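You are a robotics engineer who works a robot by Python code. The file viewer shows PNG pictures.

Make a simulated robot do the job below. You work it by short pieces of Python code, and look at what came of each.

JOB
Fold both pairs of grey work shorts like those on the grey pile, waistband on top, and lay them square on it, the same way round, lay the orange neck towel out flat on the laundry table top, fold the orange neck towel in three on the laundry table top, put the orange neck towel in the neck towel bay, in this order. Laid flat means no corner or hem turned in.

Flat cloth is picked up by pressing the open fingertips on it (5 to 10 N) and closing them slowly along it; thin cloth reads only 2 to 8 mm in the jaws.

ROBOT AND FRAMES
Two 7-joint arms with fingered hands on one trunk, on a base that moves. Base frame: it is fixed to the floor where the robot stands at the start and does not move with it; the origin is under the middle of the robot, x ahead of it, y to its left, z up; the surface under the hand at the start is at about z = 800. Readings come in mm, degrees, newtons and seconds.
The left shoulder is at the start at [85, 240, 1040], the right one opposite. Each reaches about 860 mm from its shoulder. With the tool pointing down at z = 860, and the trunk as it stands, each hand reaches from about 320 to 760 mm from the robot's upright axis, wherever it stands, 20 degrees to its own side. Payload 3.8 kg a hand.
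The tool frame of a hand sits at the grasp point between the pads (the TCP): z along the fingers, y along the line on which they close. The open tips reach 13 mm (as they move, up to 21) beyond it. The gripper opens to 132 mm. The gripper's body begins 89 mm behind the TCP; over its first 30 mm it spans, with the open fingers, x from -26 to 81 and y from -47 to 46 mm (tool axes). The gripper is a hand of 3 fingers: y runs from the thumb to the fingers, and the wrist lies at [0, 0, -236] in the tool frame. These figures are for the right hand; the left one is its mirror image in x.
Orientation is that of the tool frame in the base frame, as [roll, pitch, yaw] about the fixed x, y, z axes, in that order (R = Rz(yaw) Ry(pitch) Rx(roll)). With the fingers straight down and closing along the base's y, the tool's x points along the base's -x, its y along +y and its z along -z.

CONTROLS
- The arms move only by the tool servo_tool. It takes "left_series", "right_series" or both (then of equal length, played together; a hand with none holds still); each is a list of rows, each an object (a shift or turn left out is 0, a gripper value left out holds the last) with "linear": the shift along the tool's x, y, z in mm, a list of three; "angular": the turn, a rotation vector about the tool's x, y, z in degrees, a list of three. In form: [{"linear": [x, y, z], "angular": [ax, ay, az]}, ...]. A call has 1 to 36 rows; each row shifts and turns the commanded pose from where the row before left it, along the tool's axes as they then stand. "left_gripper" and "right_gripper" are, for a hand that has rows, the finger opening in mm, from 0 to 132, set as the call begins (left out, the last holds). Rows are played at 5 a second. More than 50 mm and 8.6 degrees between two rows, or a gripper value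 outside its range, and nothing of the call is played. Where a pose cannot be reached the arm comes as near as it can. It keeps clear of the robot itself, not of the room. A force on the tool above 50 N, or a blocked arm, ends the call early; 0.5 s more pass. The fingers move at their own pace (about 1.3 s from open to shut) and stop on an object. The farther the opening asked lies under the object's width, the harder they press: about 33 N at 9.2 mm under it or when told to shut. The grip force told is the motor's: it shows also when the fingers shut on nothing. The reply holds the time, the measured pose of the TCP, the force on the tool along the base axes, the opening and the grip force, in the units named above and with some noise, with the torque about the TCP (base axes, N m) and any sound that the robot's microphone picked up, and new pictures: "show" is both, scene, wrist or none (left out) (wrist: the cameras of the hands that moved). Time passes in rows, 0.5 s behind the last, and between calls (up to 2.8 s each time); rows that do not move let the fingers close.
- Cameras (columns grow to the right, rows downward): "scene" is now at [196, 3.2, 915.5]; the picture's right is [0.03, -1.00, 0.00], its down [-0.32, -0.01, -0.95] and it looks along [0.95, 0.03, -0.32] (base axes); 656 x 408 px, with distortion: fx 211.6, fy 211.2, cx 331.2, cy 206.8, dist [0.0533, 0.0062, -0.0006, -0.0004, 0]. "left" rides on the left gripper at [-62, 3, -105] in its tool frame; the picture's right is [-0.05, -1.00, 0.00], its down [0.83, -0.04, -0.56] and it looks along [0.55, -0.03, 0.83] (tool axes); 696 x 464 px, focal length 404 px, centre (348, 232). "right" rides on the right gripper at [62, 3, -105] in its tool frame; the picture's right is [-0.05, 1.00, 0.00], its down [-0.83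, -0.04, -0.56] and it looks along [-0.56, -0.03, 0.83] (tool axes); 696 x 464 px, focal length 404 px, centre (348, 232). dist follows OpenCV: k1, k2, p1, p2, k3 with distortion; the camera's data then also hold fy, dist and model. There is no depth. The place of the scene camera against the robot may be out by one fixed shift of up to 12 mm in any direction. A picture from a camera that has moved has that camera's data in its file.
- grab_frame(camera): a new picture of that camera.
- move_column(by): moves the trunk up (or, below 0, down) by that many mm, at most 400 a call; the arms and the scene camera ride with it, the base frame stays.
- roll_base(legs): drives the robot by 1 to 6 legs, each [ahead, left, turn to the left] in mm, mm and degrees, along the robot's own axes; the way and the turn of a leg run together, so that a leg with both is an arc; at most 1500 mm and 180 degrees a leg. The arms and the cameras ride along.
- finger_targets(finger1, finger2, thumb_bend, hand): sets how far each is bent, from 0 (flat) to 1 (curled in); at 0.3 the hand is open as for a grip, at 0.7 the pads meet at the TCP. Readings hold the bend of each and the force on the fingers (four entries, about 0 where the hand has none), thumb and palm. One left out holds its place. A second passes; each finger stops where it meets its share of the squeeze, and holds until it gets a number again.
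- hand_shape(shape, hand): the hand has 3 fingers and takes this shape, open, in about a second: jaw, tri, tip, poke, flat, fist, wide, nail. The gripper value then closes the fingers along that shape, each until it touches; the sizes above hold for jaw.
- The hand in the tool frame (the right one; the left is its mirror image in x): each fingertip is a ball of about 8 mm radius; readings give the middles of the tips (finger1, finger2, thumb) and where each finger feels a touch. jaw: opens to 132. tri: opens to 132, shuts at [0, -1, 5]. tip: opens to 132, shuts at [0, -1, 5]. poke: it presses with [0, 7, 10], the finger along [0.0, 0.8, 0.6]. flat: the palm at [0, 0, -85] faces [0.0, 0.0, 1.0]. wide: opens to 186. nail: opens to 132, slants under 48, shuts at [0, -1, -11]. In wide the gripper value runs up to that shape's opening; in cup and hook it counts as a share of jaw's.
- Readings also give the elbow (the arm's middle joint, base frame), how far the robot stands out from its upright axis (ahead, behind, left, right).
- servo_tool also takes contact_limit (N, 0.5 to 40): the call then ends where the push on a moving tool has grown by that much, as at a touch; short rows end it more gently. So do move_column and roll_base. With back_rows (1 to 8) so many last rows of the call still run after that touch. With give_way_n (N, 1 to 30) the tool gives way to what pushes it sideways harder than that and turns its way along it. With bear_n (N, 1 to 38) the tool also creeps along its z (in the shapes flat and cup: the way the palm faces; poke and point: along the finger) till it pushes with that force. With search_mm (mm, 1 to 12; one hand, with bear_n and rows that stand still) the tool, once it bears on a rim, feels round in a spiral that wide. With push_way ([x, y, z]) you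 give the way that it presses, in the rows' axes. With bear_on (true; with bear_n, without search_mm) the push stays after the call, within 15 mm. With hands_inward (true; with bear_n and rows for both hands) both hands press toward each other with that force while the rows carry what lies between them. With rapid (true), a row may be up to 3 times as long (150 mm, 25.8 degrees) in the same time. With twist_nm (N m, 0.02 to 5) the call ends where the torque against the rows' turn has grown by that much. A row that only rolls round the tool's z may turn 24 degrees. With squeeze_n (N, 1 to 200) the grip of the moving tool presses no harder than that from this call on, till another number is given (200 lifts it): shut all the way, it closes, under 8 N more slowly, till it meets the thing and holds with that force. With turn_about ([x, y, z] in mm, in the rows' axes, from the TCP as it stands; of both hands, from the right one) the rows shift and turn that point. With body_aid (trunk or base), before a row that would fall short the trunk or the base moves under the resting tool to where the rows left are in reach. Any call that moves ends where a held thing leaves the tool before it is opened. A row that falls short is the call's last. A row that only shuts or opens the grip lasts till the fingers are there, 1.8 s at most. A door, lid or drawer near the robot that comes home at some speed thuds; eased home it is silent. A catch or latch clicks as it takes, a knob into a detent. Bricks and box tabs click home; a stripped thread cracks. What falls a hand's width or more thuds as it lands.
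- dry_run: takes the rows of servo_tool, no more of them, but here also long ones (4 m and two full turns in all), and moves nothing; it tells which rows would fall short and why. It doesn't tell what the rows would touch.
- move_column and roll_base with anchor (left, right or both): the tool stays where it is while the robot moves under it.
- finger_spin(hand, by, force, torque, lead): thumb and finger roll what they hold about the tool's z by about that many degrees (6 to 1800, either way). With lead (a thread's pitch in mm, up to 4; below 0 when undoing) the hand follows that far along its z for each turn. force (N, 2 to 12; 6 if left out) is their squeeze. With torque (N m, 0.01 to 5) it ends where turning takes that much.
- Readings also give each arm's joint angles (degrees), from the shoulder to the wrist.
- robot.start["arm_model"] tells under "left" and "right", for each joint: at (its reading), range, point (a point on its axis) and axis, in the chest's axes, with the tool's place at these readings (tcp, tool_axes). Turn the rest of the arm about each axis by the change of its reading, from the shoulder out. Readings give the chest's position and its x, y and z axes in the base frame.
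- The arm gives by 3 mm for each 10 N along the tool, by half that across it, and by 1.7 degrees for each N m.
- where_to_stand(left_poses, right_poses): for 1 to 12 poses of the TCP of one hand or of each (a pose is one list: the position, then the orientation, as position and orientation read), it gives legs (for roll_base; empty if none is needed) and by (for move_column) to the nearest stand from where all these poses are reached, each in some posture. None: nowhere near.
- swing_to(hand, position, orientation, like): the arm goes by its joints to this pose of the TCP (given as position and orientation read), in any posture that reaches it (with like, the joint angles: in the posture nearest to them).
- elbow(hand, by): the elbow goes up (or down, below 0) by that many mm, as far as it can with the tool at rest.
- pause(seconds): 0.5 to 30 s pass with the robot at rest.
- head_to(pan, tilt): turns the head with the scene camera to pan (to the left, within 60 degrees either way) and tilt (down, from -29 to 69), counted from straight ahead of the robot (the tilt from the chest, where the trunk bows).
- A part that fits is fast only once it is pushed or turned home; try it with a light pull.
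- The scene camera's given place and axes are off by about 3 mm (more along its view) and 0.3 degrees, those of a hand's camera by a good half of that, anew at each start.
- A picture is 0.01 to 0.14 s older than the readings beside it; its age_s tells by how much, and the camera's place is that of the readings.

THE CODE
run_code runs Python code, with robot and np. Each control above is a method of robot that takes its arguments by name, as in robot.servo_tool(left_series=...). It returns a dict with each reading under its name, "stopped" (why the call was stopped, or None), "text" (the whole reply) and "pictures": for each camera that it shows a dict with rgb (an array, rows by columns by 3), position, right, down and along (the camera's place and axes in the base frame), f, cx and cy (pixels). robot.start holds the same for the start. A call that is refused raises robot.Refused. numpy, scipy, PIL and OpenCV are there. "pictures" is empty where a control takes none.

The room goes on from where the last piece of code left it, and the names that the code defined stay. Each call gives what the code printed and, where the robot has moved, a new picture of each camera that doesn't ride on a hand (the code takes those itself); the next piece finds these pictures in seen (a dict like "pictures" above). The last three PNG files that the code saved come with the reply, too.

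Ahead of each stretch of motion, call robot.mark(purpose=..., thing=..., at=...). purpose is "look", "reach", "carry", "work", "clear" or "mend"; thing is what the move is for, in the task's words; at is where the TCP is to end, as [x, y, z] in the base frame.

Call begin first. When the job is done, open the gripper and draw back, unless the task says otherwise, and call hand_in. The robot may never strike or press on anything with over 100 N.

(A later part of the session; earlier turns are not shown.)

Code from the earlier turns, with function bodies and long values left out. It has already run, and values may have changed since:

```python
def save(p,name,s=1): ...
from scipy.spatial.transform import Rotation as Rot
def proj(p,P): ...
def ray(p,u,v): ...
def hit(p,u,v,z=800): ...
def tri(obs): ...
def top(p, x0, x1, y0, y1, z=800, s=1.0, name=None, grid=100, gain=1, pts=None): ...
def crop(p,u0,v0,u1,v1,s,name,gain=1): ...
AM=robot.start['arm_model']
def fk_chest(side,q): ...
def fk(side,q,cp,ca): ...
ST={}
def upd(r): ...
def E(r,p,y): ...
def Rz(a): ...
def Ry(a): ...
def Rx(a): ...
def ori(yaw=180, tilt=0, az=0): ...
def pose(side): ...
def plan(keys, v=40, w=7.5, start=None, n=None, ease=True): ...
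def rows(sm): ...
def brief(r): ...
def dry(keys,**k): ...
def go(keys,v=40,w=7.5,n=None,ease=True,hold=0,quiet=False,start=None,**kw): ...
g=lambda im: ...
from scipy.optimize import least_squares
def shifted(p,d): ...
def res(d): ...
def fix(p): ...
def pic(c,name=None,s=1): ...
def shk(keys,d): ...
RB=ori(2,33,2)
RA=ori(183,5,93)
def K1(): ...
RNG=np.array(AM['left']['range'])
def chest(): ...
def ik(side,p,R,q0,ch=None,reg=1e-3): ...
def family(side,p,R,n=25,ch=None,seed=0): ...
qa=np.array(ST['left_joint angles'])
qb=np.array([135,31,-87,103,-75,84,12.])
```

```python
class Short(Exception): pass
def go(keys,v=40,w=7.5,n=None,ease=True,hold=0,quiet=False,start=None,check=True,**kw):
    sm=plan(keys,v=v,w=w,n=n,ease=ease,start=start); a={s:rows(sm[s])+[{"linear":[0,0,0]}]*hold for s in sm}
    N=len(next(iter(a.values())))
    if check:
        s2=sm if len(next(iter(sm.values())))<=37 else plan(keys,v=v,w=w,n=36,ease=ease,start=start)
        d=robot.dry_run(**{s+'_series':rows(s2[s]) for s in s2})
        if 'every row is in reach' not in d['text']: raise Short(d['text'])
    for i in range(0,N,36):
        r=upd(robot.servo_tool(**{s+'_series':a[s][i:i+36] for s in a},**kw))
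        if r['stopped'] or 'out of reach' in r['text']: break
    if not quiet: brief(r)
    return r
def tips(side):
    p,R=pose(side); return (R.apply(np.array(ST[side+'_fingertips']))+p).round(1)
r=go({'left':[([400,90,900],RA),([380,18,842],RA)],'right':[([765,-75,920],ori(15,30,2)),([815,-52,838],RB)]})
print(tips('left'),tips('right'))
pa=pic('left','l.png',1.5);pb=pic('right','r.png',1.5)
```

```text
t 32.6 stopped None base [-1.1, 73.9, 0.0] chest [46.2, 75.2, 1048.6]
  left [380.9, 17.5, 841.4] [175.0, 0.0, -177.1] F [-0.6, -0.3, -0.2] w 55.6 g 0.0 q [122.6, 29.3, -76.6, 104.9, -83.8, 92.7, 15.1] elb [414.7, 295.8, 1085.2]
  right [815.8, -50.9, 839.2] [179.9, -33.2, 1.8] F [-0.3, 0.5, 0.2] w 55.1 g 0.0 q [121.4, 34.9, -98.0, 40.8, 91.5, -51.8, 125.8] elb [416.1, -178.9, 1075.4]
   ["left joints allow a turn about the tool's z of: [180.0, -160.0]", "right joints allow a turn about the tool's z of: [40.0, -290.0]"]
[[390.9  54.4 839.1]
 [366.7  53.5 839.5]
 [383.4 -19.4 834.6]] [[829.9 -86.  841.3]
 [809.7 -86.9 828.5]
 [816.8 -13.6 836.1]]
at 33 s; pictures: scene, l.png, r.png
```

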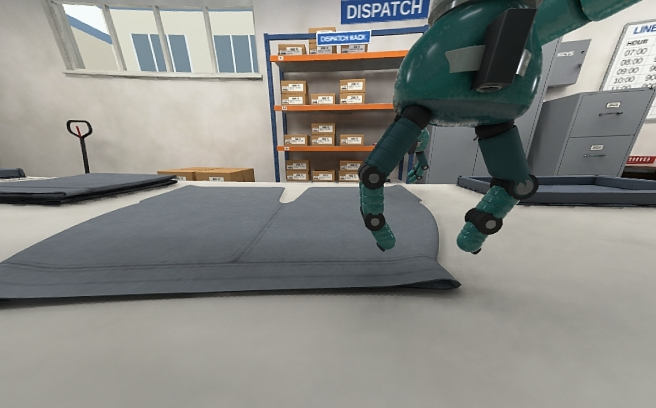

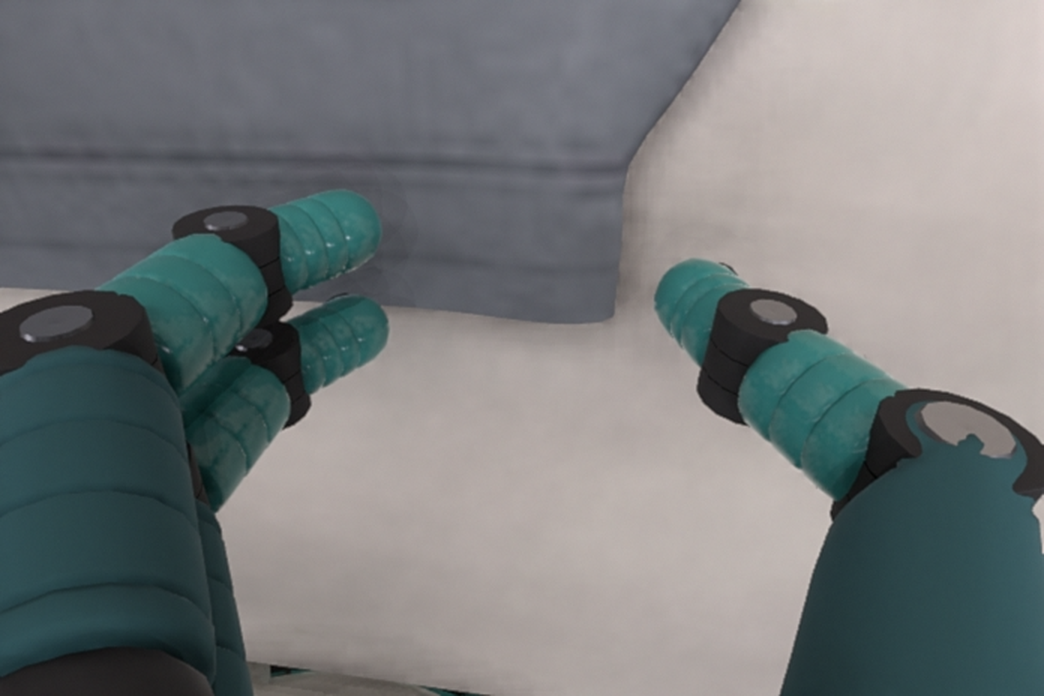

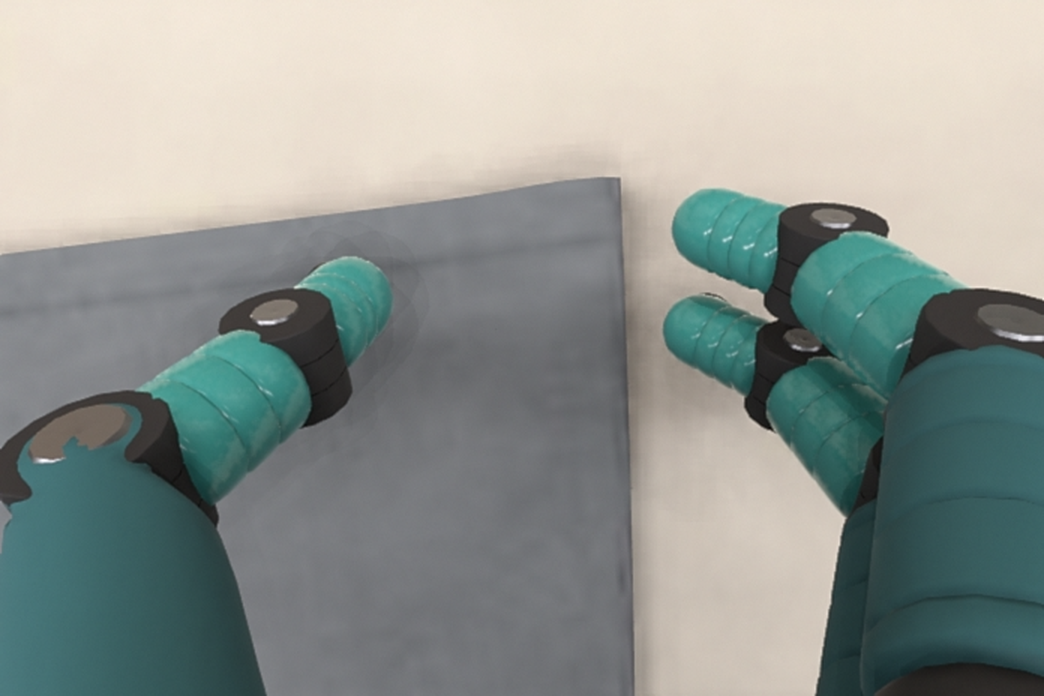

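```python
Z=[{"linear":[0,0,0]}]
r=go({'left':[([378,18,820],RA)],'right':[([812,-53,823],RB)]},v=10,quiet=True)
r=upd(robot.servo_tool(left_series=Z*5,right_series=Z*5,bear_n=7)); brief(r)
print(tips('left'),tips('right'),r['left_finger forces'],r['right_finger forces'])
pa=pic('left','l.png',1.2);pb=pic('right','r.png',1.2)
```

```text
t 35.0 stopped None base [-1.1, 73.9, 0.0] chest [45.6, 74.6, 1048.1]
  left [376.8, 17.9, 816.9] [175.6, 0.0, -176.5] F [1.0, 0.2, 8.0] w 55.1 g 0.0 q [120.1, 29.0, -78.4, 106.2, -86.9, 90.4, 16.5] elb [417.9, 297.2, 1071.6]
  right [815.6, -54.8, 820.5] [179.6, -33.3, 2.5] F [-0.4, -0.7, 6.0] w 55.5 g 0.0 q [119.6, 34.7, -97.9, 40.8, 90.2, -50.2, 126.1] elb [414.9, -178.6, 1065.7]
   ["left joints allow a turn about the tool's z of: [180.0, -190.0]", "right joints allow a turn about the tool's z of: [40.0, -290.0]"]
[[386.5  54.9 814.2]
 [362.2  53.8 814.6]
 [379.7 -19.  810.4]] [[830.  -89.7 822.8]
 [809.9 -90.9 809.9]
 [816.2 -17.5 817.2]] [0.1, 0.0, 0.0, 0.0, 7.8, 0.0] [0.1, 5.5, 0.0, 0.0, 0.0, 0.2]
at 35 s; pictures: scene, l.png, r.png
```

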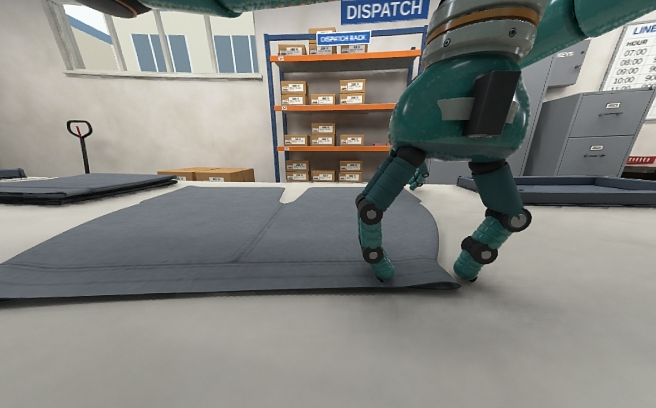

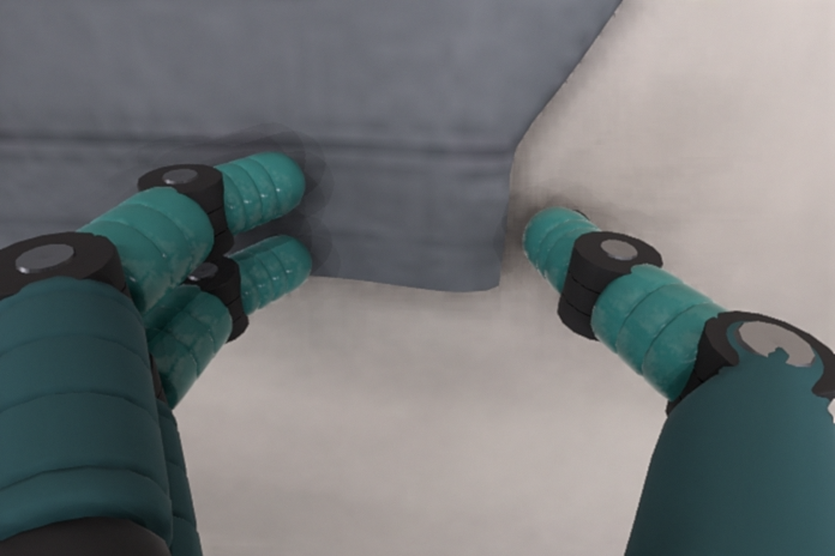

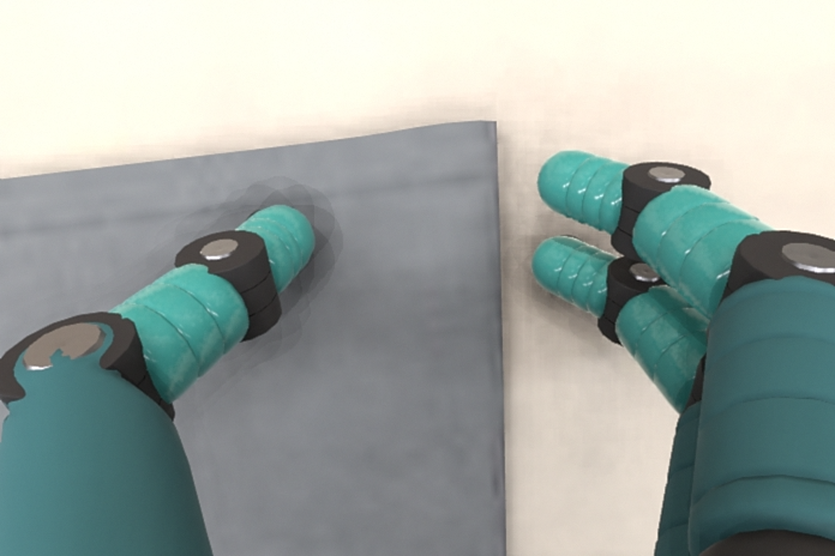

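```python
pl_,Rl=pose('left');pr_,Rr=pose('right')
r=go({'left':[(pl_+[0,0,-1.2],Rx(-2.2)*Rl)],'right':[(pr_+[0,0,-2.6],Rx(-4.5)*Rr)]},n=1,hold=3,bear_n=7,check=False)
print(tips('left'),tips('right'),r['left_finger forces'],r['right_finger forces'])
pl_,Rl=pose('left');pr_,Rr=pose('right')
r=go({'left':[(pl_+[0,14,0],Rl)],'right':[(pr_+[0,14,0],Rr)]},n=4,ease=False,hold=5,bear_n=6,check=False,left_gripper=0,right_gripper=0,squeeze_n=20)
print(tips('left'),tips('right'),r['left_finger forces'],r['right_finger forces'])
pa=pic('left','l.png',1.2);pb=pic('right','r.png',1.2)
```

```text
t 36.3 stopped None base [-1.1, 73.9, 0.0] chest [45.5, 74.8, 1048.1]
  left [376.2, 19.9, 815.3] [177.7, 0.0, -176.8] F [-0.1, 0.7, 7.6] w 54.9 g 0.0 q [119.2, 30.3, -77.9, 107.8, -87.9, 88.9, 16.5] elb [416.5, 305.3, 1067.9]
  right [815.4, -54.7, 819.0] [174.8, -32.7, 4.8] F [-1.6, 0.9, 6.3] w 55.1 g 0.0 q [119.9, 31.8, -99.1, 37.6, 88.7, -52.4, 125.4] elb [416.7, -161.2, 1063.2]
   ["left joints allow a turn about the tool's z of: [180.0, -190.0]", "right joints allow a turn about the tool's z of: [40.0, -290.0]"]
[[386.1  56.7 811.2]
 [361.8  55.7 811.7]
 [378.  -16.1 810.2]] [[829.6 -89.5 823.7]
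 [808.6 -90.4 810.8]
 [816.2 -17.7 813.1]] [0.0, 0.1, 0.0, 0.0, 5.0, 0.1] [0.0, 5.0, 0.1, 0.0, 0.0, 0.1]
t 38.6 stopped None base [-1.1, 73.9, 0.0] chest [45.6, 74.8, 1048.1]
  left [377.1, 33.1, 817.1] [177.3, 0.0, -176.9] F [0.4, 2.4, 9.4] w 2.4 g 0.0 q [118.8, 32.6, -77.8, 109.9, -87.7, 89.2, 16.2] elb [417.7, 318.7, 1068.7]
  right [815.3, -41.2, 817.2] [174.3, -32.8, 5.2] F [0.2, -0.4, 5.4] w 7.0 g 0.1 q [120.0, 29.4, -98.9, 35.5, 88.0, -53.0, 125.8] elb [419.0, -148.6, 1061.9]
   ["left joints allow a turn about the tool's z of: [180.0, -190.0]", "right joints allow a turn about the tool's z of: [40.0, -290.0]"]
[[388.9  46.9 813.3]
 [364.5  43.5 811.5]
 [377.   23.7 811.5]] [[828.1 -46.8 818.6]
 [808.9 -80.8 809.9]
 [818.4 -37.5 812.9]] [0.0, 0.0, 0.1, 0.1, 0.0, 0.1] [0.1, 5.4, 0.0, 0.0, 0.0, 0.0]
at 39 s; pictures: scene, l.png, r.png
```

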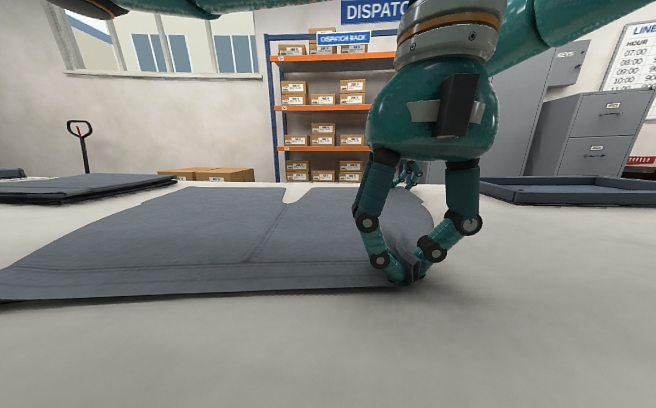

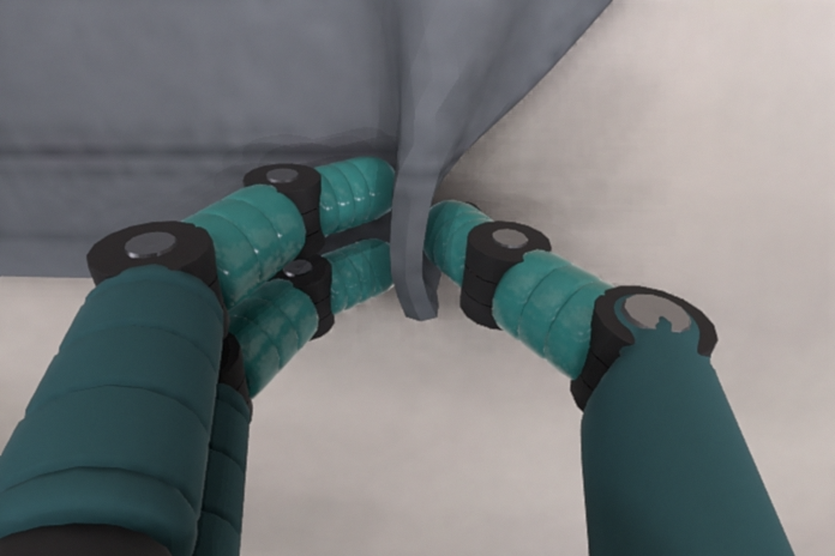

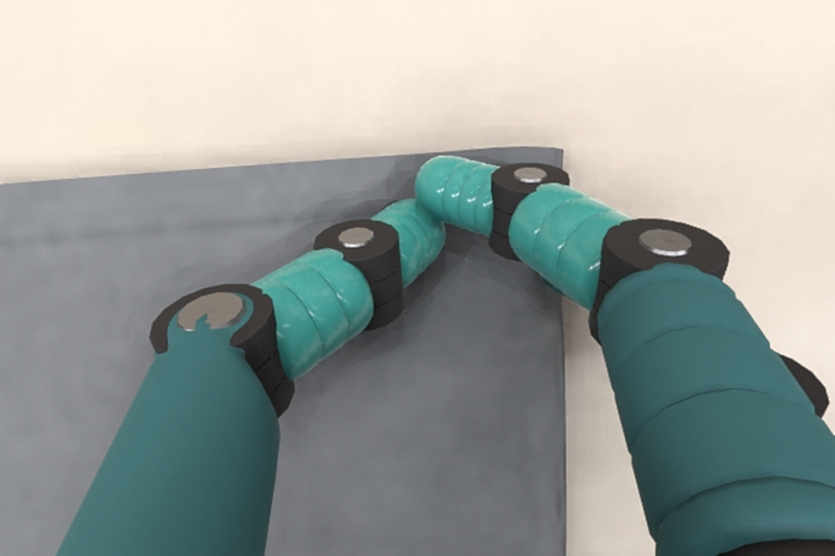

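```python
robot.mark(purpose="mend", thing="first pair of grey work shorts", at=[812,-40,818])
pr_,Rr=pose('right')
r=go({'right':[(pr_+[0,0,10],Rr)]},n=1,check=False,quiet=True)
RB2=Rx(-3)*ori(3,31,3)
r=go({'right':[([812,-50,828],RB2),([811,-50,820.5],RB2)]},v=5,ease=False,right_gripper=56,squeeze_n=200,quiet=True)
r=upd(robot.servo_tool(right_series=Z*3,bear_n=2.5)); brief(r); print(tips('right'),r['right_finger forces'])
pb=pic('right','l.png',1.2)
pr_,Rr=pose('right')
r=go({'right':[(pr_+[0,14,0],Rr)]},n=4,ease=False,hold=4,bear_n=2.5,check=False,right_gripper=0)
print(tips('right'),r['right_finger forces'])
pb=pic('right','r.png',1.2)
```

```text
t 41.4 stopped None base [-1.1, 73.9, 0.0] chest [45.8, 74.7, 1048.1]
  left [377.1, 32.8, 816.2] [177.6, 0.1, -176.8] F [0.1, 0.2, 8.0] w 1.8 g 19.7 q [118.8, 32.6, -77.8, 109.9, -87.8, 89.1, 16.3] elb [417.7, 318.7, 1068.7]
  right [812.5, -49.0, 817.5] [176.3, -31.0, 5.1] F [-0.7, 0.3, 2.1] w 55.7 g 0.2 q [119.4, 31.0, -96.2, 35.1, 90.3, -54.4, 121.4] elb [418.6, -159.8, 1060.5]
   ["right joints allow a turn about the tool's z of: [50.0, -290.0]"]
[[827.  -84.4 821.9]
 [806.9 -86.7 809.1]
 [812.7 -11.9 812.5]] [0.1, 2.3, 0.0, 0.1, 0.1, 0.1]
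t 43.5 stopped None base [-1.1, 73.9, 0.0] chest [45.7, 74.5, 1048.1]
  left [377.0, 32.7, 816.2] [177.5, 0.2, -176.8] F [0.1, 0.2, 6.7] w 1.8 g 19.9 q [118.8, 32.6, -77.8, 109.9, -87.8, 89.1, 16.3] elb [417.7, 318.7, 1068.7]
  right [813.2, -36.1, 819.5] [176.1, -31.1, 5.1] F [-0.8, -2.0, 4.4] w 0.0 g 0.1 q [119.6, 28.5, -95.6, 32.4, 90.0, -55.1, 121.1] elb [414.2, -146.0, 1058.8]
   ["right joints allow a turn about the tool's z of: [50.0, -290.0]"]
[[827.8 -45.5 820.8]
 [807.  -54.7 809.2]
 [815.2 -30.5 815.1]] [0.0, 4.3, 0.0, 0.0, 0.0, 0.1]
at 44 s; pictures: scene, l.png, r.png
```

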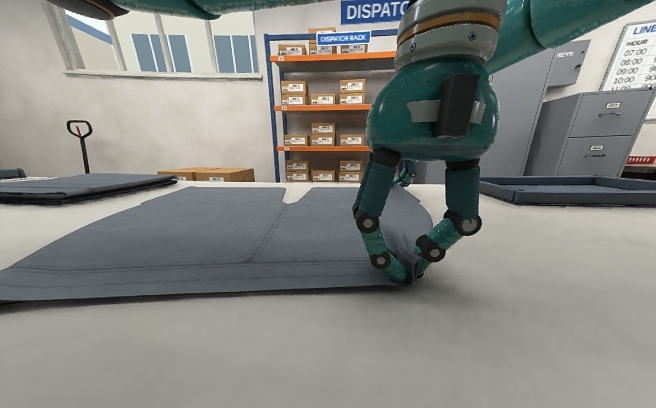

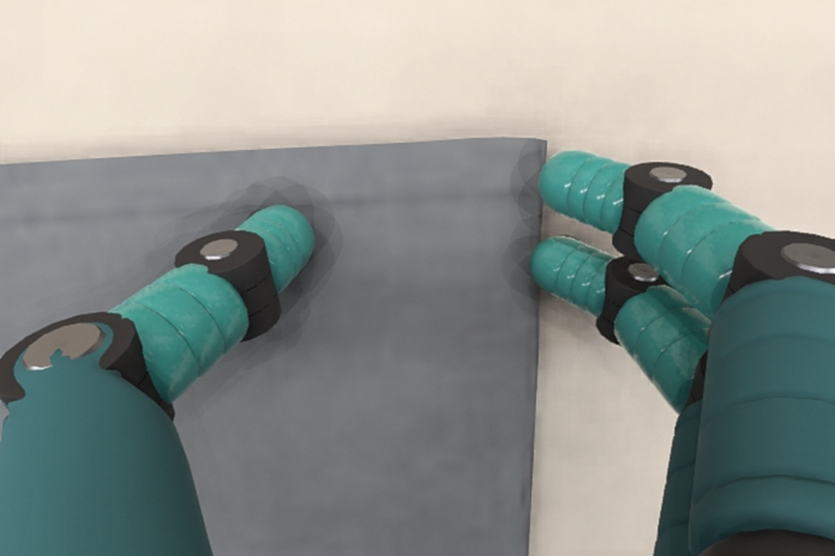

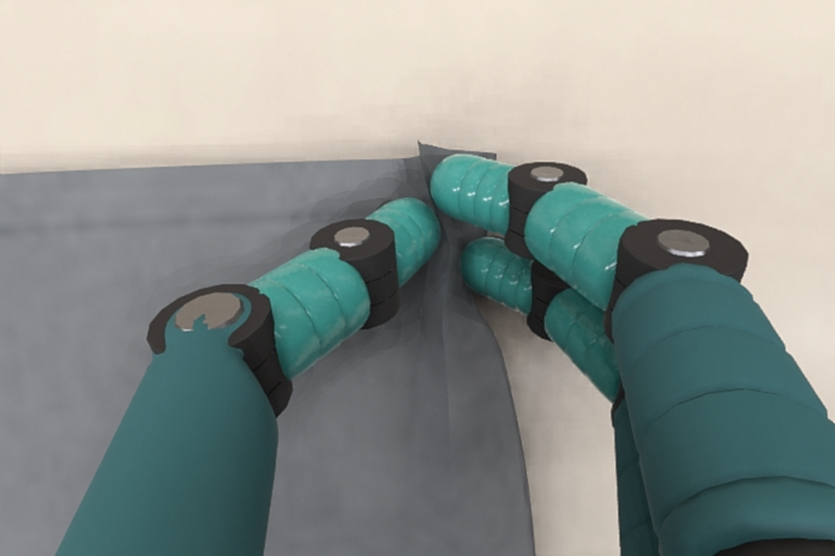

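```python
robot.mark(purpose="work", thing="first pair of grey work shorts", at=[752,545,830])
pl_,Rl=pose('left');pr_,Rr=pose('right')
r=go({'left':[(pl_+[0,0,1],Rl)],'right':[(pr_+[0,0,2.5],Rr)]},n=1,hold=3,check=False,squeeze_n=200,left_gripper=0,right_gripper=0)
print(tips('right'),r['right_finger forces'])
pl_,Rl=pose('left');pr_,Rr=pose('right')
r=go({'left':[(pl_+[0,8,45],Rl)],'right':[(pr_+[-2,12,55],Rr)]},v=14)
print(tips('left'),tips('right'),r['left_finger forces'],r['right_finger forces'])
pa=pic('left','l.png',1.2);pb=pic('right','r.png',1.2)
```

```text
t 45.0 stopped None base [-1.1, 73.9, 0.0] chest [45.9, 74.6, 1048.1]
  left [377.1, 32.8, 816.3] [177.5, 0.1, -176.8] F [-0.6, 0.8, 7.0] w 1.8 g 33.4 q [118.8, 32.6, -77.8, 109.9, -87.7, 89.1, 16.3] elb [417.7, 318.7, 1068.7]
  right [812.2, -35.4, 822.4] [176.3, -30.8, 5.1] F [-0.4, -0.5, 2.3] w 0.0 g 32.9 q [119.7, 28.8, -95.5, 33.0, 90.1, -55.3, 121.2] elb [417.7, -146.1, 1059.8]
   ["left joints allow a turn about the tool's z of: [180.0, -190.0]", "right joints allow a turn about the tool's z of: [50.0, -290.0]"]
[[826.3 -42.7 823.5]
 [804.1 -45.2 812.8]
 [815.  -32.8 818.3]] [0.0, 0.0, 0.0, 0.0, 0.0, 0.0]
t 46.6 stopped None base [-1.1, 73.9, 0.0] chest [46.2, 76.7, 1048.1]
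  left [377.7, 40.7, 859.6] [177.4, 0.0, -177.0] F [1.1, -0.7, -0.1] w 1.4 g 33.2 q [122.0, 35.2, -73.9, 111.0, -82.6, 92.4, 15.8] elb [413.7, 326.0, 1093.5]
  right [811.6, -23.4, 874.3] [176.3, -30.8, 5.1] F [0.3, -0.2, -0.4] w 0.0 g 15.4 q [124.1, 29.0, -93.1, 32.6, 90.1, -60.6, 120.3] elb [415.1, -142.3, 1084.2]
   ["left joints allow a turn about the tool's z of: [180.0, -160.0]", "right joints allow a turn about the tool's z of: [50.0, -290.0]"]
[[389.3  52.9 854.9]
 [365.2  50.6 855.3]
 [378.9  33.9 854.8]] [[825.7 -30.7 875.4]
 [803.5 -33.2 864.7]
 [813.8 -19.3 870.3]] [0.1, 0.0, 0.0, 0.0, 0.0, 0.0] [0.0, 0.0, 0.0, 0.1, 0.0, 0.1]
at 47 s; pictures: scene, l.png, r.png
```

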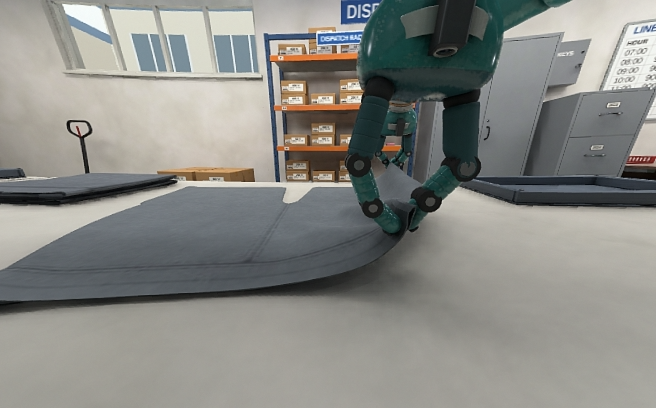

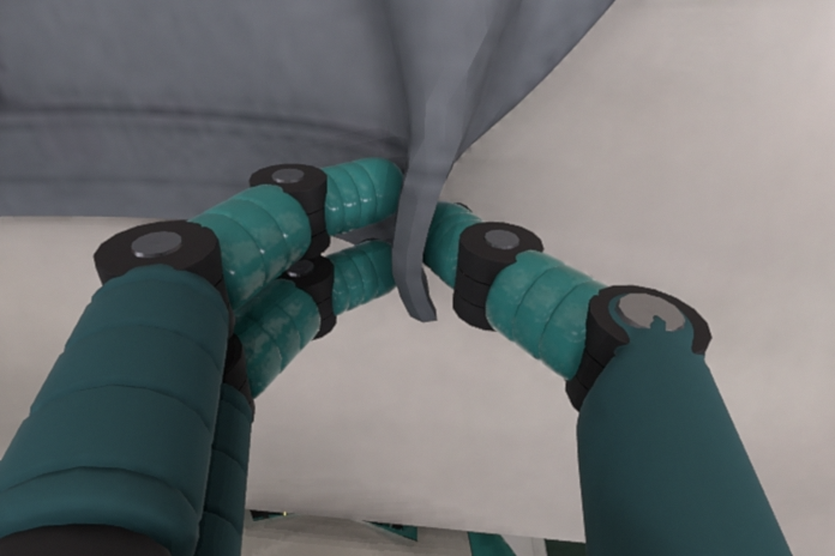

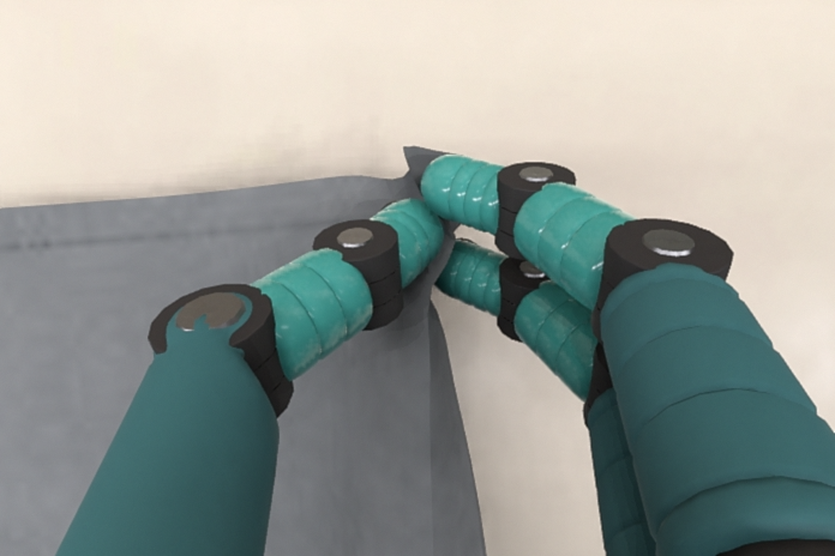

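```python
O=np.array([335,194.]);A_=np.array([np.cos(np.radians(5.4)),np.sin(np.radians(5.4))]);N_=np.array([-A_[1],A_[0]])
def sn(s,n,z): return list(O+s*A_+n*N_)+[z]
print(sn(27.5,-132,890),sn(453,-150,1000),sn(27.5,155,830),sn(453,276,830))
kA={'left':[(sn(18,-130,885),ori(185,4,93))],'right':[(sn(453,-225,945),ori(5,36,6)),(sn(445,-150,995),ori(7,42,10))]}
kA['left']=[(sn(24,-140,875),ori(184,3,93))]+kA['left']
kB={'left':[(sn(27.5,153,865),ori(188,10,-82)),(sn(27.5,155,838),ori(190,15,-80))],'right':[(sn(453,235,930),ori(10,46,18)),(sn(453,276,845),ori(12,48,20))]}
kk={s:kA[s]+shk(kB,np.array([0,285,0]))[s] for s in kA}
dry(kk)
```

```text
[np.float64(374.8002513846286), np.float64(65.17379928865259), 890] [np.float64(800.1058169629723), np.float64(87.296771242825), 1000] [np.float64(347.79116546221496), np.float64(350.9000831297366), 830] [np.float64(760.0156754892853), np.float64(511.4061681637371), 830]
12 rows; every row is in reach
left fingertips at the last pose, as now bent (base frame): [[357.0, 77.0, 830.0], [334.0, 72.0, 830.0], [349.0, 58.0, 835.0]]
right fingertips at the last pose, as now bent (base frame): [[774.0, 222.0, 851.0], [757.0, 218.0, 834.0], [762.0, 232.0, 844.0]]
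at 47 s; pictures: scene
```

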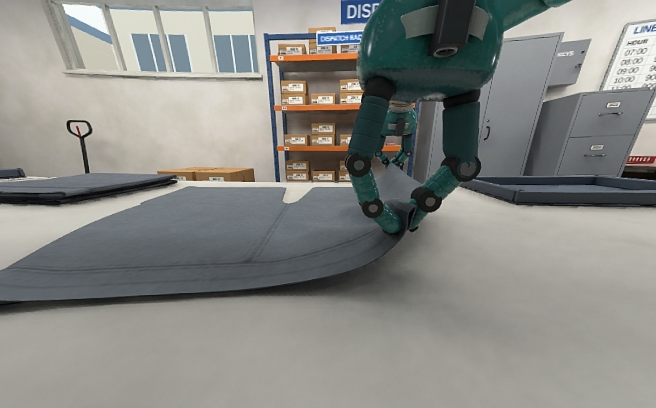

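```python
kA={'left':[(sn(22,-142,870),ori(184,3,93)),(sn(15,-135,881),ori(185,2,93))],'right':[(sn(450,-225,945),ori(5,36,6)),(sn(440,-150,995),ori(7,42,10))]}
r=go(kA,v=30)
pa=pic('scene','a.png',1.5)
r=upd(robot.roll_base(legs=[[0,275,0]])); brief(r)
pa=pic('left','l.png',1.2);pb=pic('right','r.png',1.2)
```

```text
t 48.7 stopped None base [-1.1, 74.0, 0.0] chest [46.3, 75.9, 1050.5]
  left [363.4, 60.7, 879.2] [177.6, 0.0, -174.6] F [0.8, -0.2, -0.2] w 1.1 g 33.2 q [123.0, 38.9, -71.8, 116.1, -79.6, 93.4, 20.0] elb [412.5, 344.5, 1105.9]
  right [785.5, 85.5, 997.9] [-177.1, -41.6, 5.5] F [-0.1, -0.1, 0.3] w 0.0 g 15.0 q [134.8, 30.8, -91.7, 48.6, 84.9, -58.9, 136.1] elb [406.4, -134.5, 1152.1]
   ["left joints allow a turn about the tool's z of: [190.0, -170.0]", "right joints allow a turn about the tool's z of: [30.0, -300.0]"]
t 52.5 stopped None base [-2.3, 346.0, 0.1] chest [46.1, 346.7, 1050.4]
  left [364.5, 333.1, 880.2] [178.1, 0.0, -174.6] F [0.1, -0.2, -0.1] w 1.1 g 32.3 q [122.7, 39.2, -71.6, 116.4, -79.8, 93.0, 20.0] elb [411.2, 620.4, 1104.4]
  right [785.0, 358.2, 996.0] [-177.0, -41.4, 5.7] F [-0.4, 0.6, -0.3] w 0.0 g 14.5 q [134.8, 30.8, -91.7, 48.7, 84.9, -58.9, 136.1] elb [401.8, 136.2, 1150.9]
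at 52 s; pictures: scene, a.png, l.png, r.png
```

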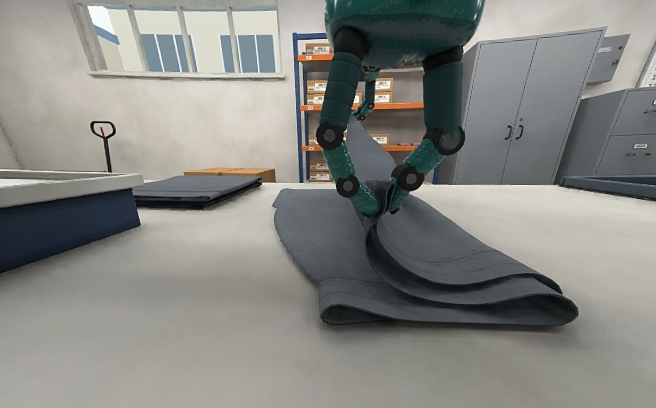

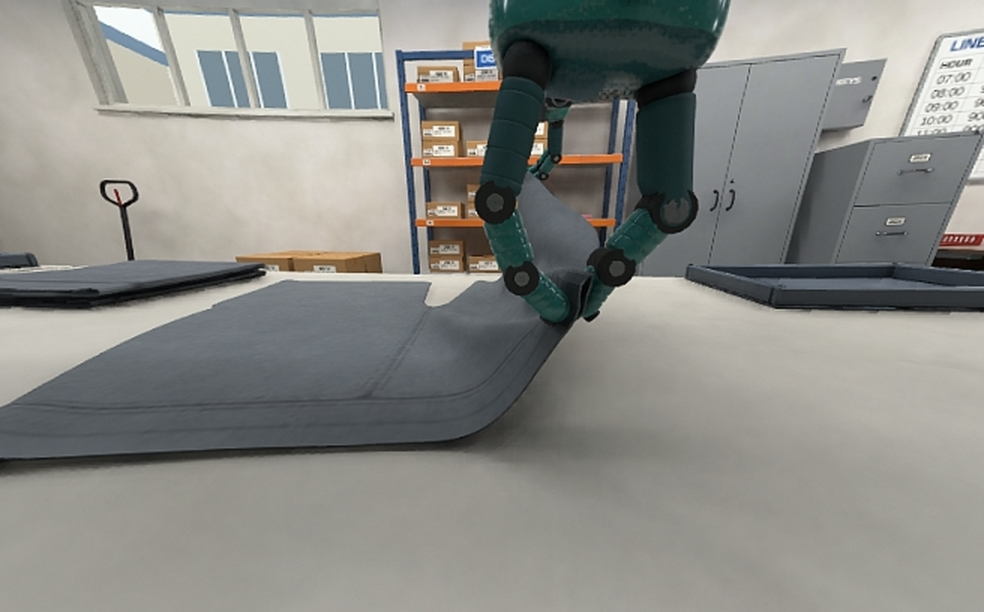

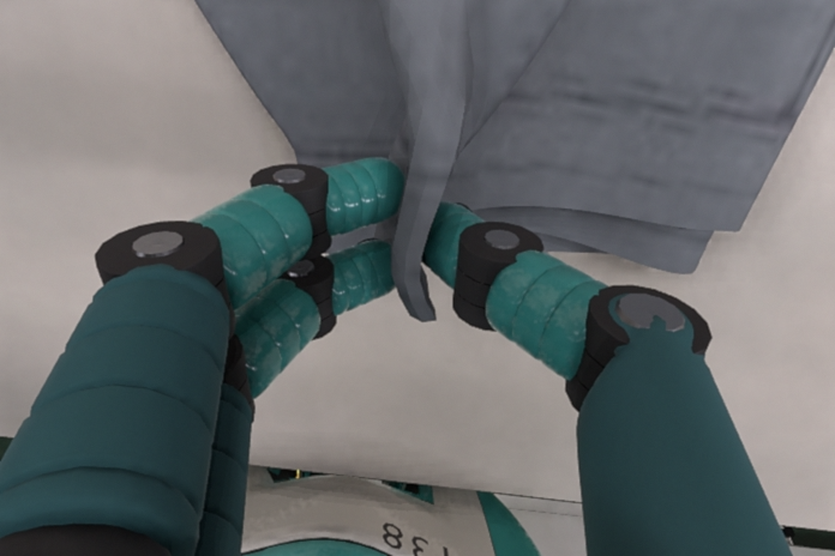

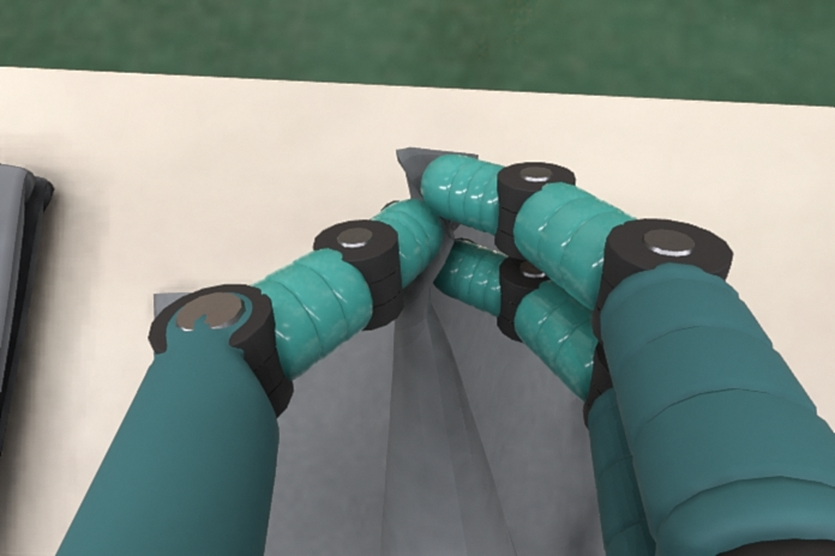

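```python
ps=pic('scene')
top(pa,250,650,100,550,z=806,s=2,name='a.png',grid=50)
top(pb,550,950,100,650,z=808,s=2,name='b.png',grid=50)
top(ps,250,950,50,650,z=806,s=1.5,name='c.png',grid=50)
```

```text
at 52 s; pictures: a.png, b.png, c.png
```

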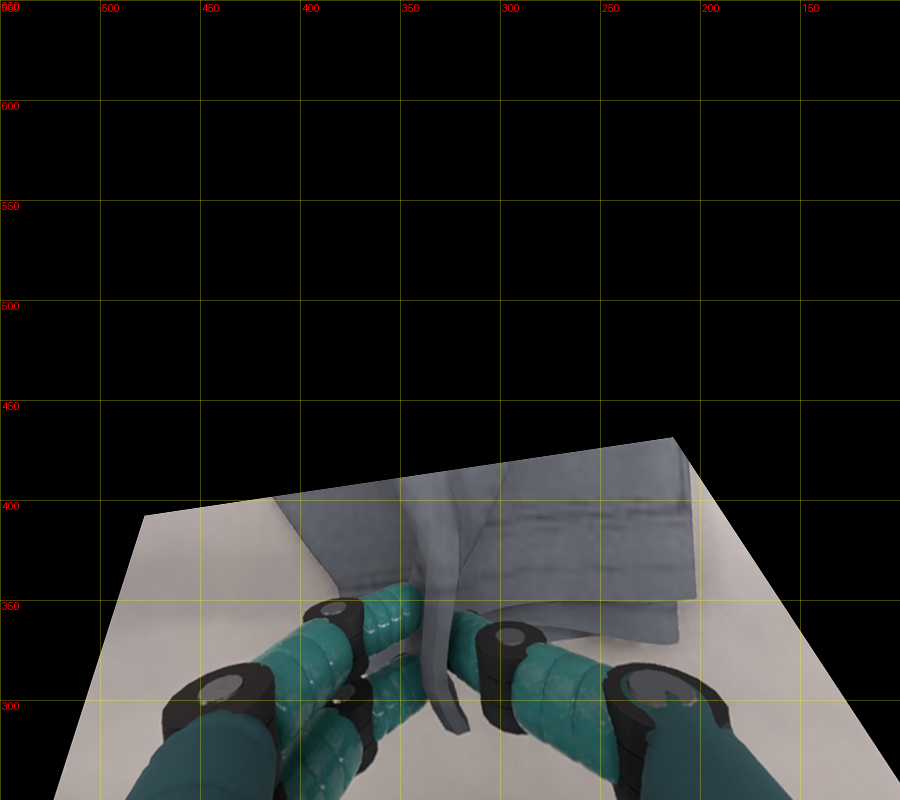

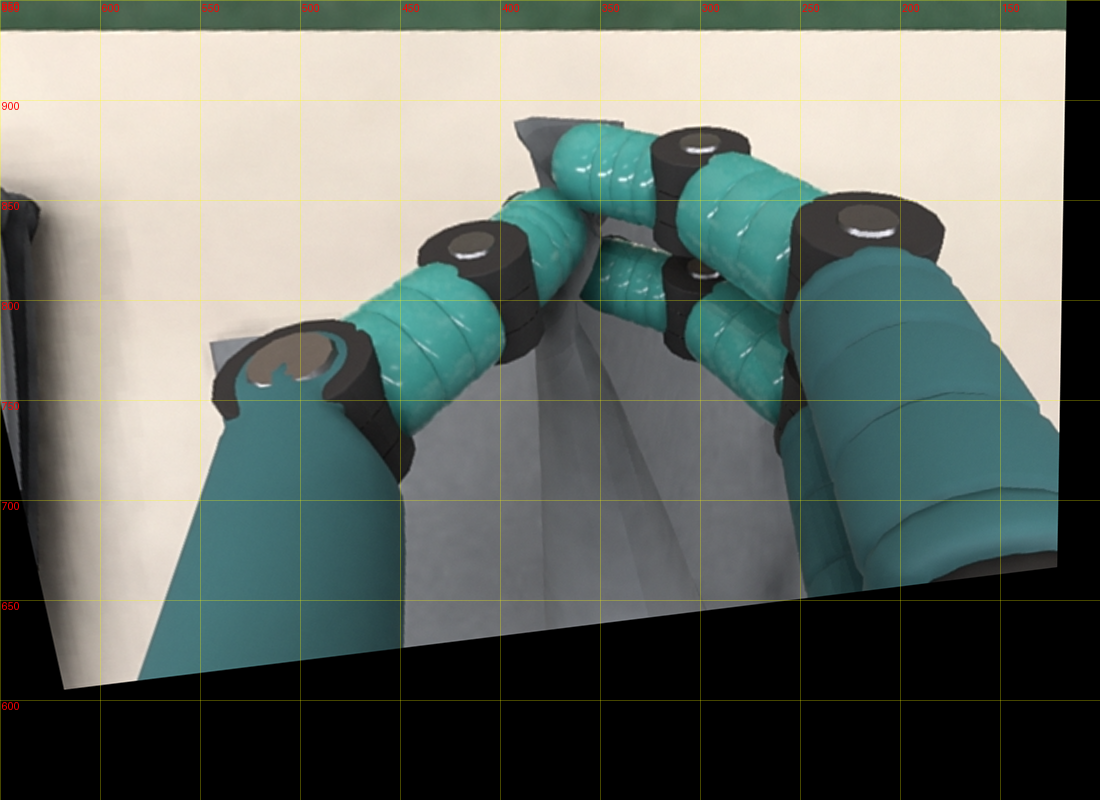

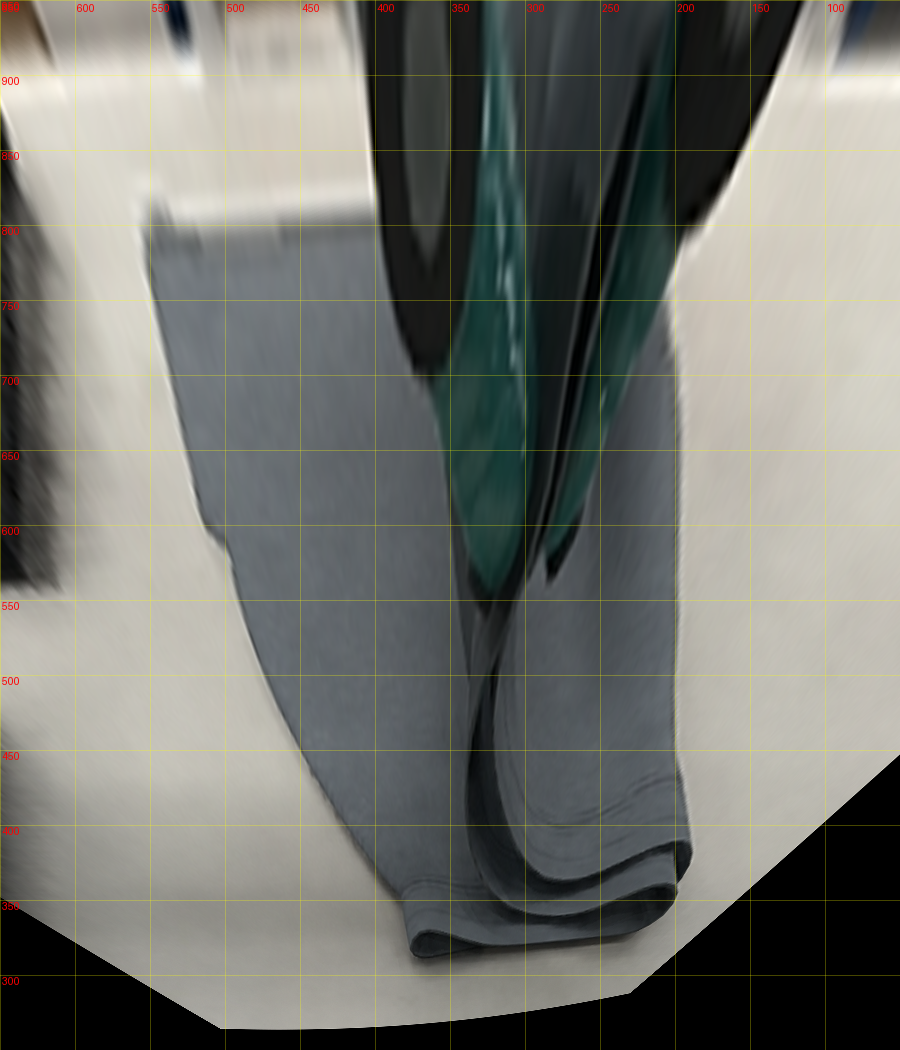

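```python
RL1=ori(185,32,-85)
k1={'left':[([362,262,930],ori(185,24,-85)),([360,192,955],RL1)],'right':[([785,340,1000],None),([785,320,1015],None)]}
k2={'left':[([353,270,890],ori(185,30,-85)),([347,338,830],ori(185,22,-85))],'right':[([772,410,935],ori(9,45,15)),([755,507,840],ori(12,48,20))]}
dry({s:k1[s]+k2[s] for s in k1})
r=go(k1,v=30)
ps=pic('scene','a.png',1.5); pa=pic('left','l.png',1.2)
top(ps,250,950,50,650,z=812,s=1.5,name='c.png',grid=50)
```

```text
14 rows; every row is in reach
left fingertips at the last pose, as now bent (base frame): [[357.0, 346.0, 822.0], [333.0, 344.0, 822.0], [347.0, 329.0, 829.0]]
right fingertips at the last pose, as now bent (base frame): [[770.0, 500.0, 843.0], [754.0, 497.0, 826.0], [759.0, 511.0, 836.0]]
t 54.4 stopped None base [-2.3, 346.2, 0.1] chest [46.2, 346.4, 1050.4]
  left [358.1, 190.6, 955.7] [-148.1, 0.0, -174.8] F [2.2, 0.2, -0.3] w 1.1 g 33.3 q [120.1, 34.5, -60.3, 115.6, -92.3, 72.7, 24.9] elb [418.1, 598.8, 1090.6]
  right [784.7, 316.6, 1014.5] [-177.0, -41.4, 5.7] F [-2.2, -1.2, -1.5] w 0.0 g 15.2 q [135.2, 37.4, -90.2, 53.8, 85.1, -60.2, 134.3] elb [400.4, 98.8, 1160.3]
   ["left joints allow a turn about the tool's z of: [190.0, -150.0]", "right joints allow a turn about the tool's z of: [40.0, -300.0]"]
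at 55 s; pictures: scene, a.png, l.png, c.png
```

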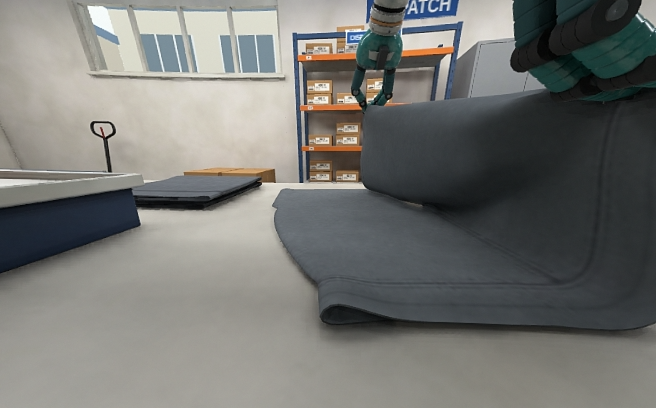

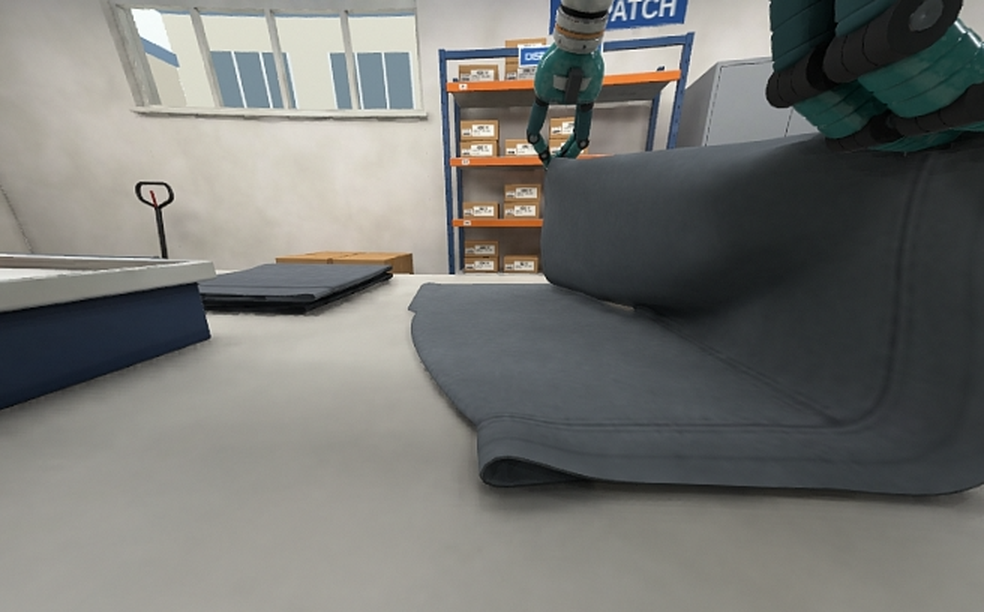

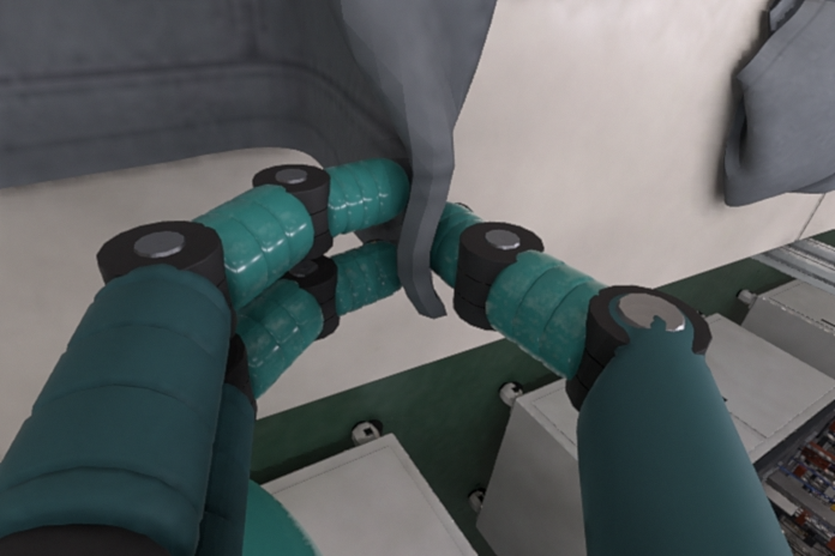

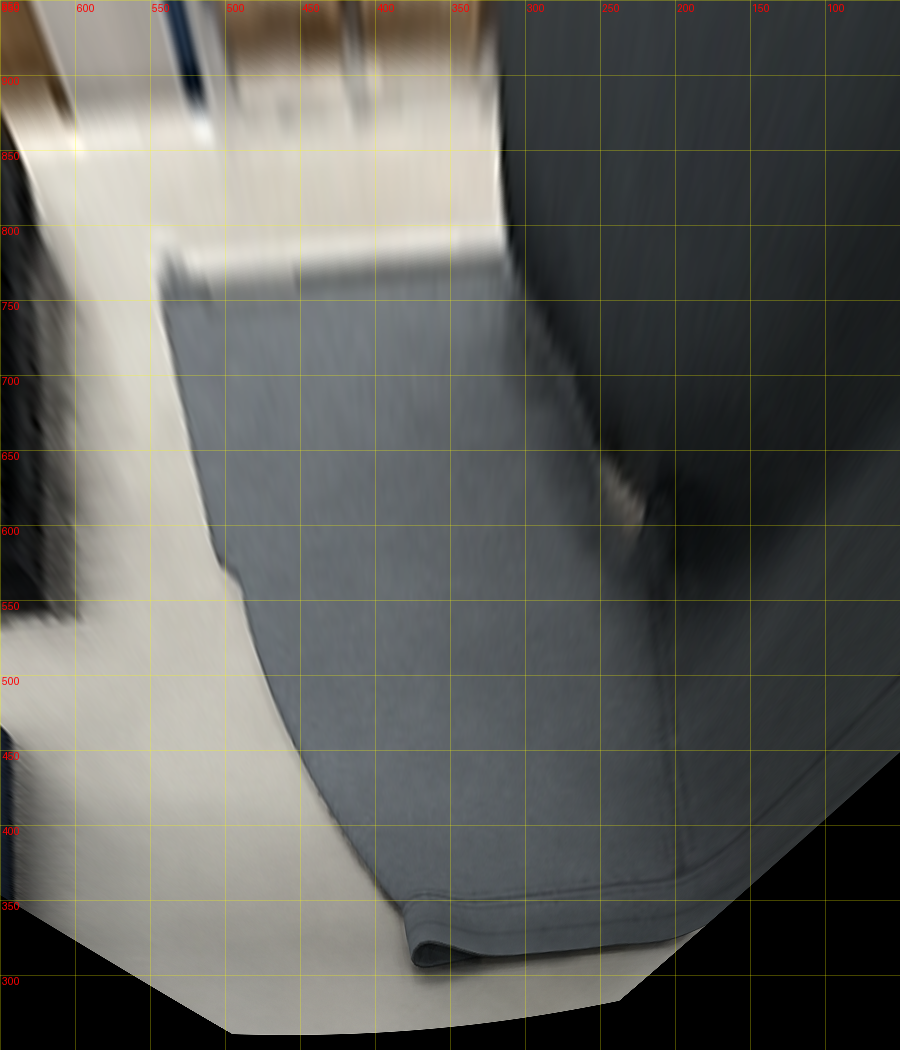

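```python
k2={'left':[([353,265,892],ori(185,30,-85)),([346,339,832],ori(185,22,-85))],'right':[([770,410,932],ori(9,45,15)),([753,510,840],ori(12,48,20))]}
r=go(k2,v=25)
ps=pic('scene'); pa=pic('left','l.png',1.2);pb=pic('right','r.png',1.2)
top(ps,250,950,50,650,z=808,s=1.5,name='c.png',grid=50)
```

```text
t 58.0 stopped None base [-2.3, 346.2, 0.1] chest [46.1, 346.4, 1050.4]
  left [346.0, 340.4, 831.5] [-157.8, 0.0, -175.3] F [0.8, 0.8, 0.3] w 1.1 g 33.0 q [104.5, 54.2, -67.5, 135.5, -98.7, 72.0, 20.1] elb [384.6, 723.1, 1037.8]
  right [754.4, 511.9, 839.4] [-171.3, -47.6, 8.2] F [-1.2, -1.1, 0.1] w 0.0 g 14.7 q [123.5, 10.0, -96.9, 40.2, 68.9, -41.5, 153.9] elb [394.1, 232.2, 1055.2]
   ["left joints allow a turn about the tool's z of: [190.0, -150.0]", "right joints allow a turn about the tool's z of: [20.0, -330.0]"]
at 58 s; pictures: scene, l.png, r.png, c.png
```

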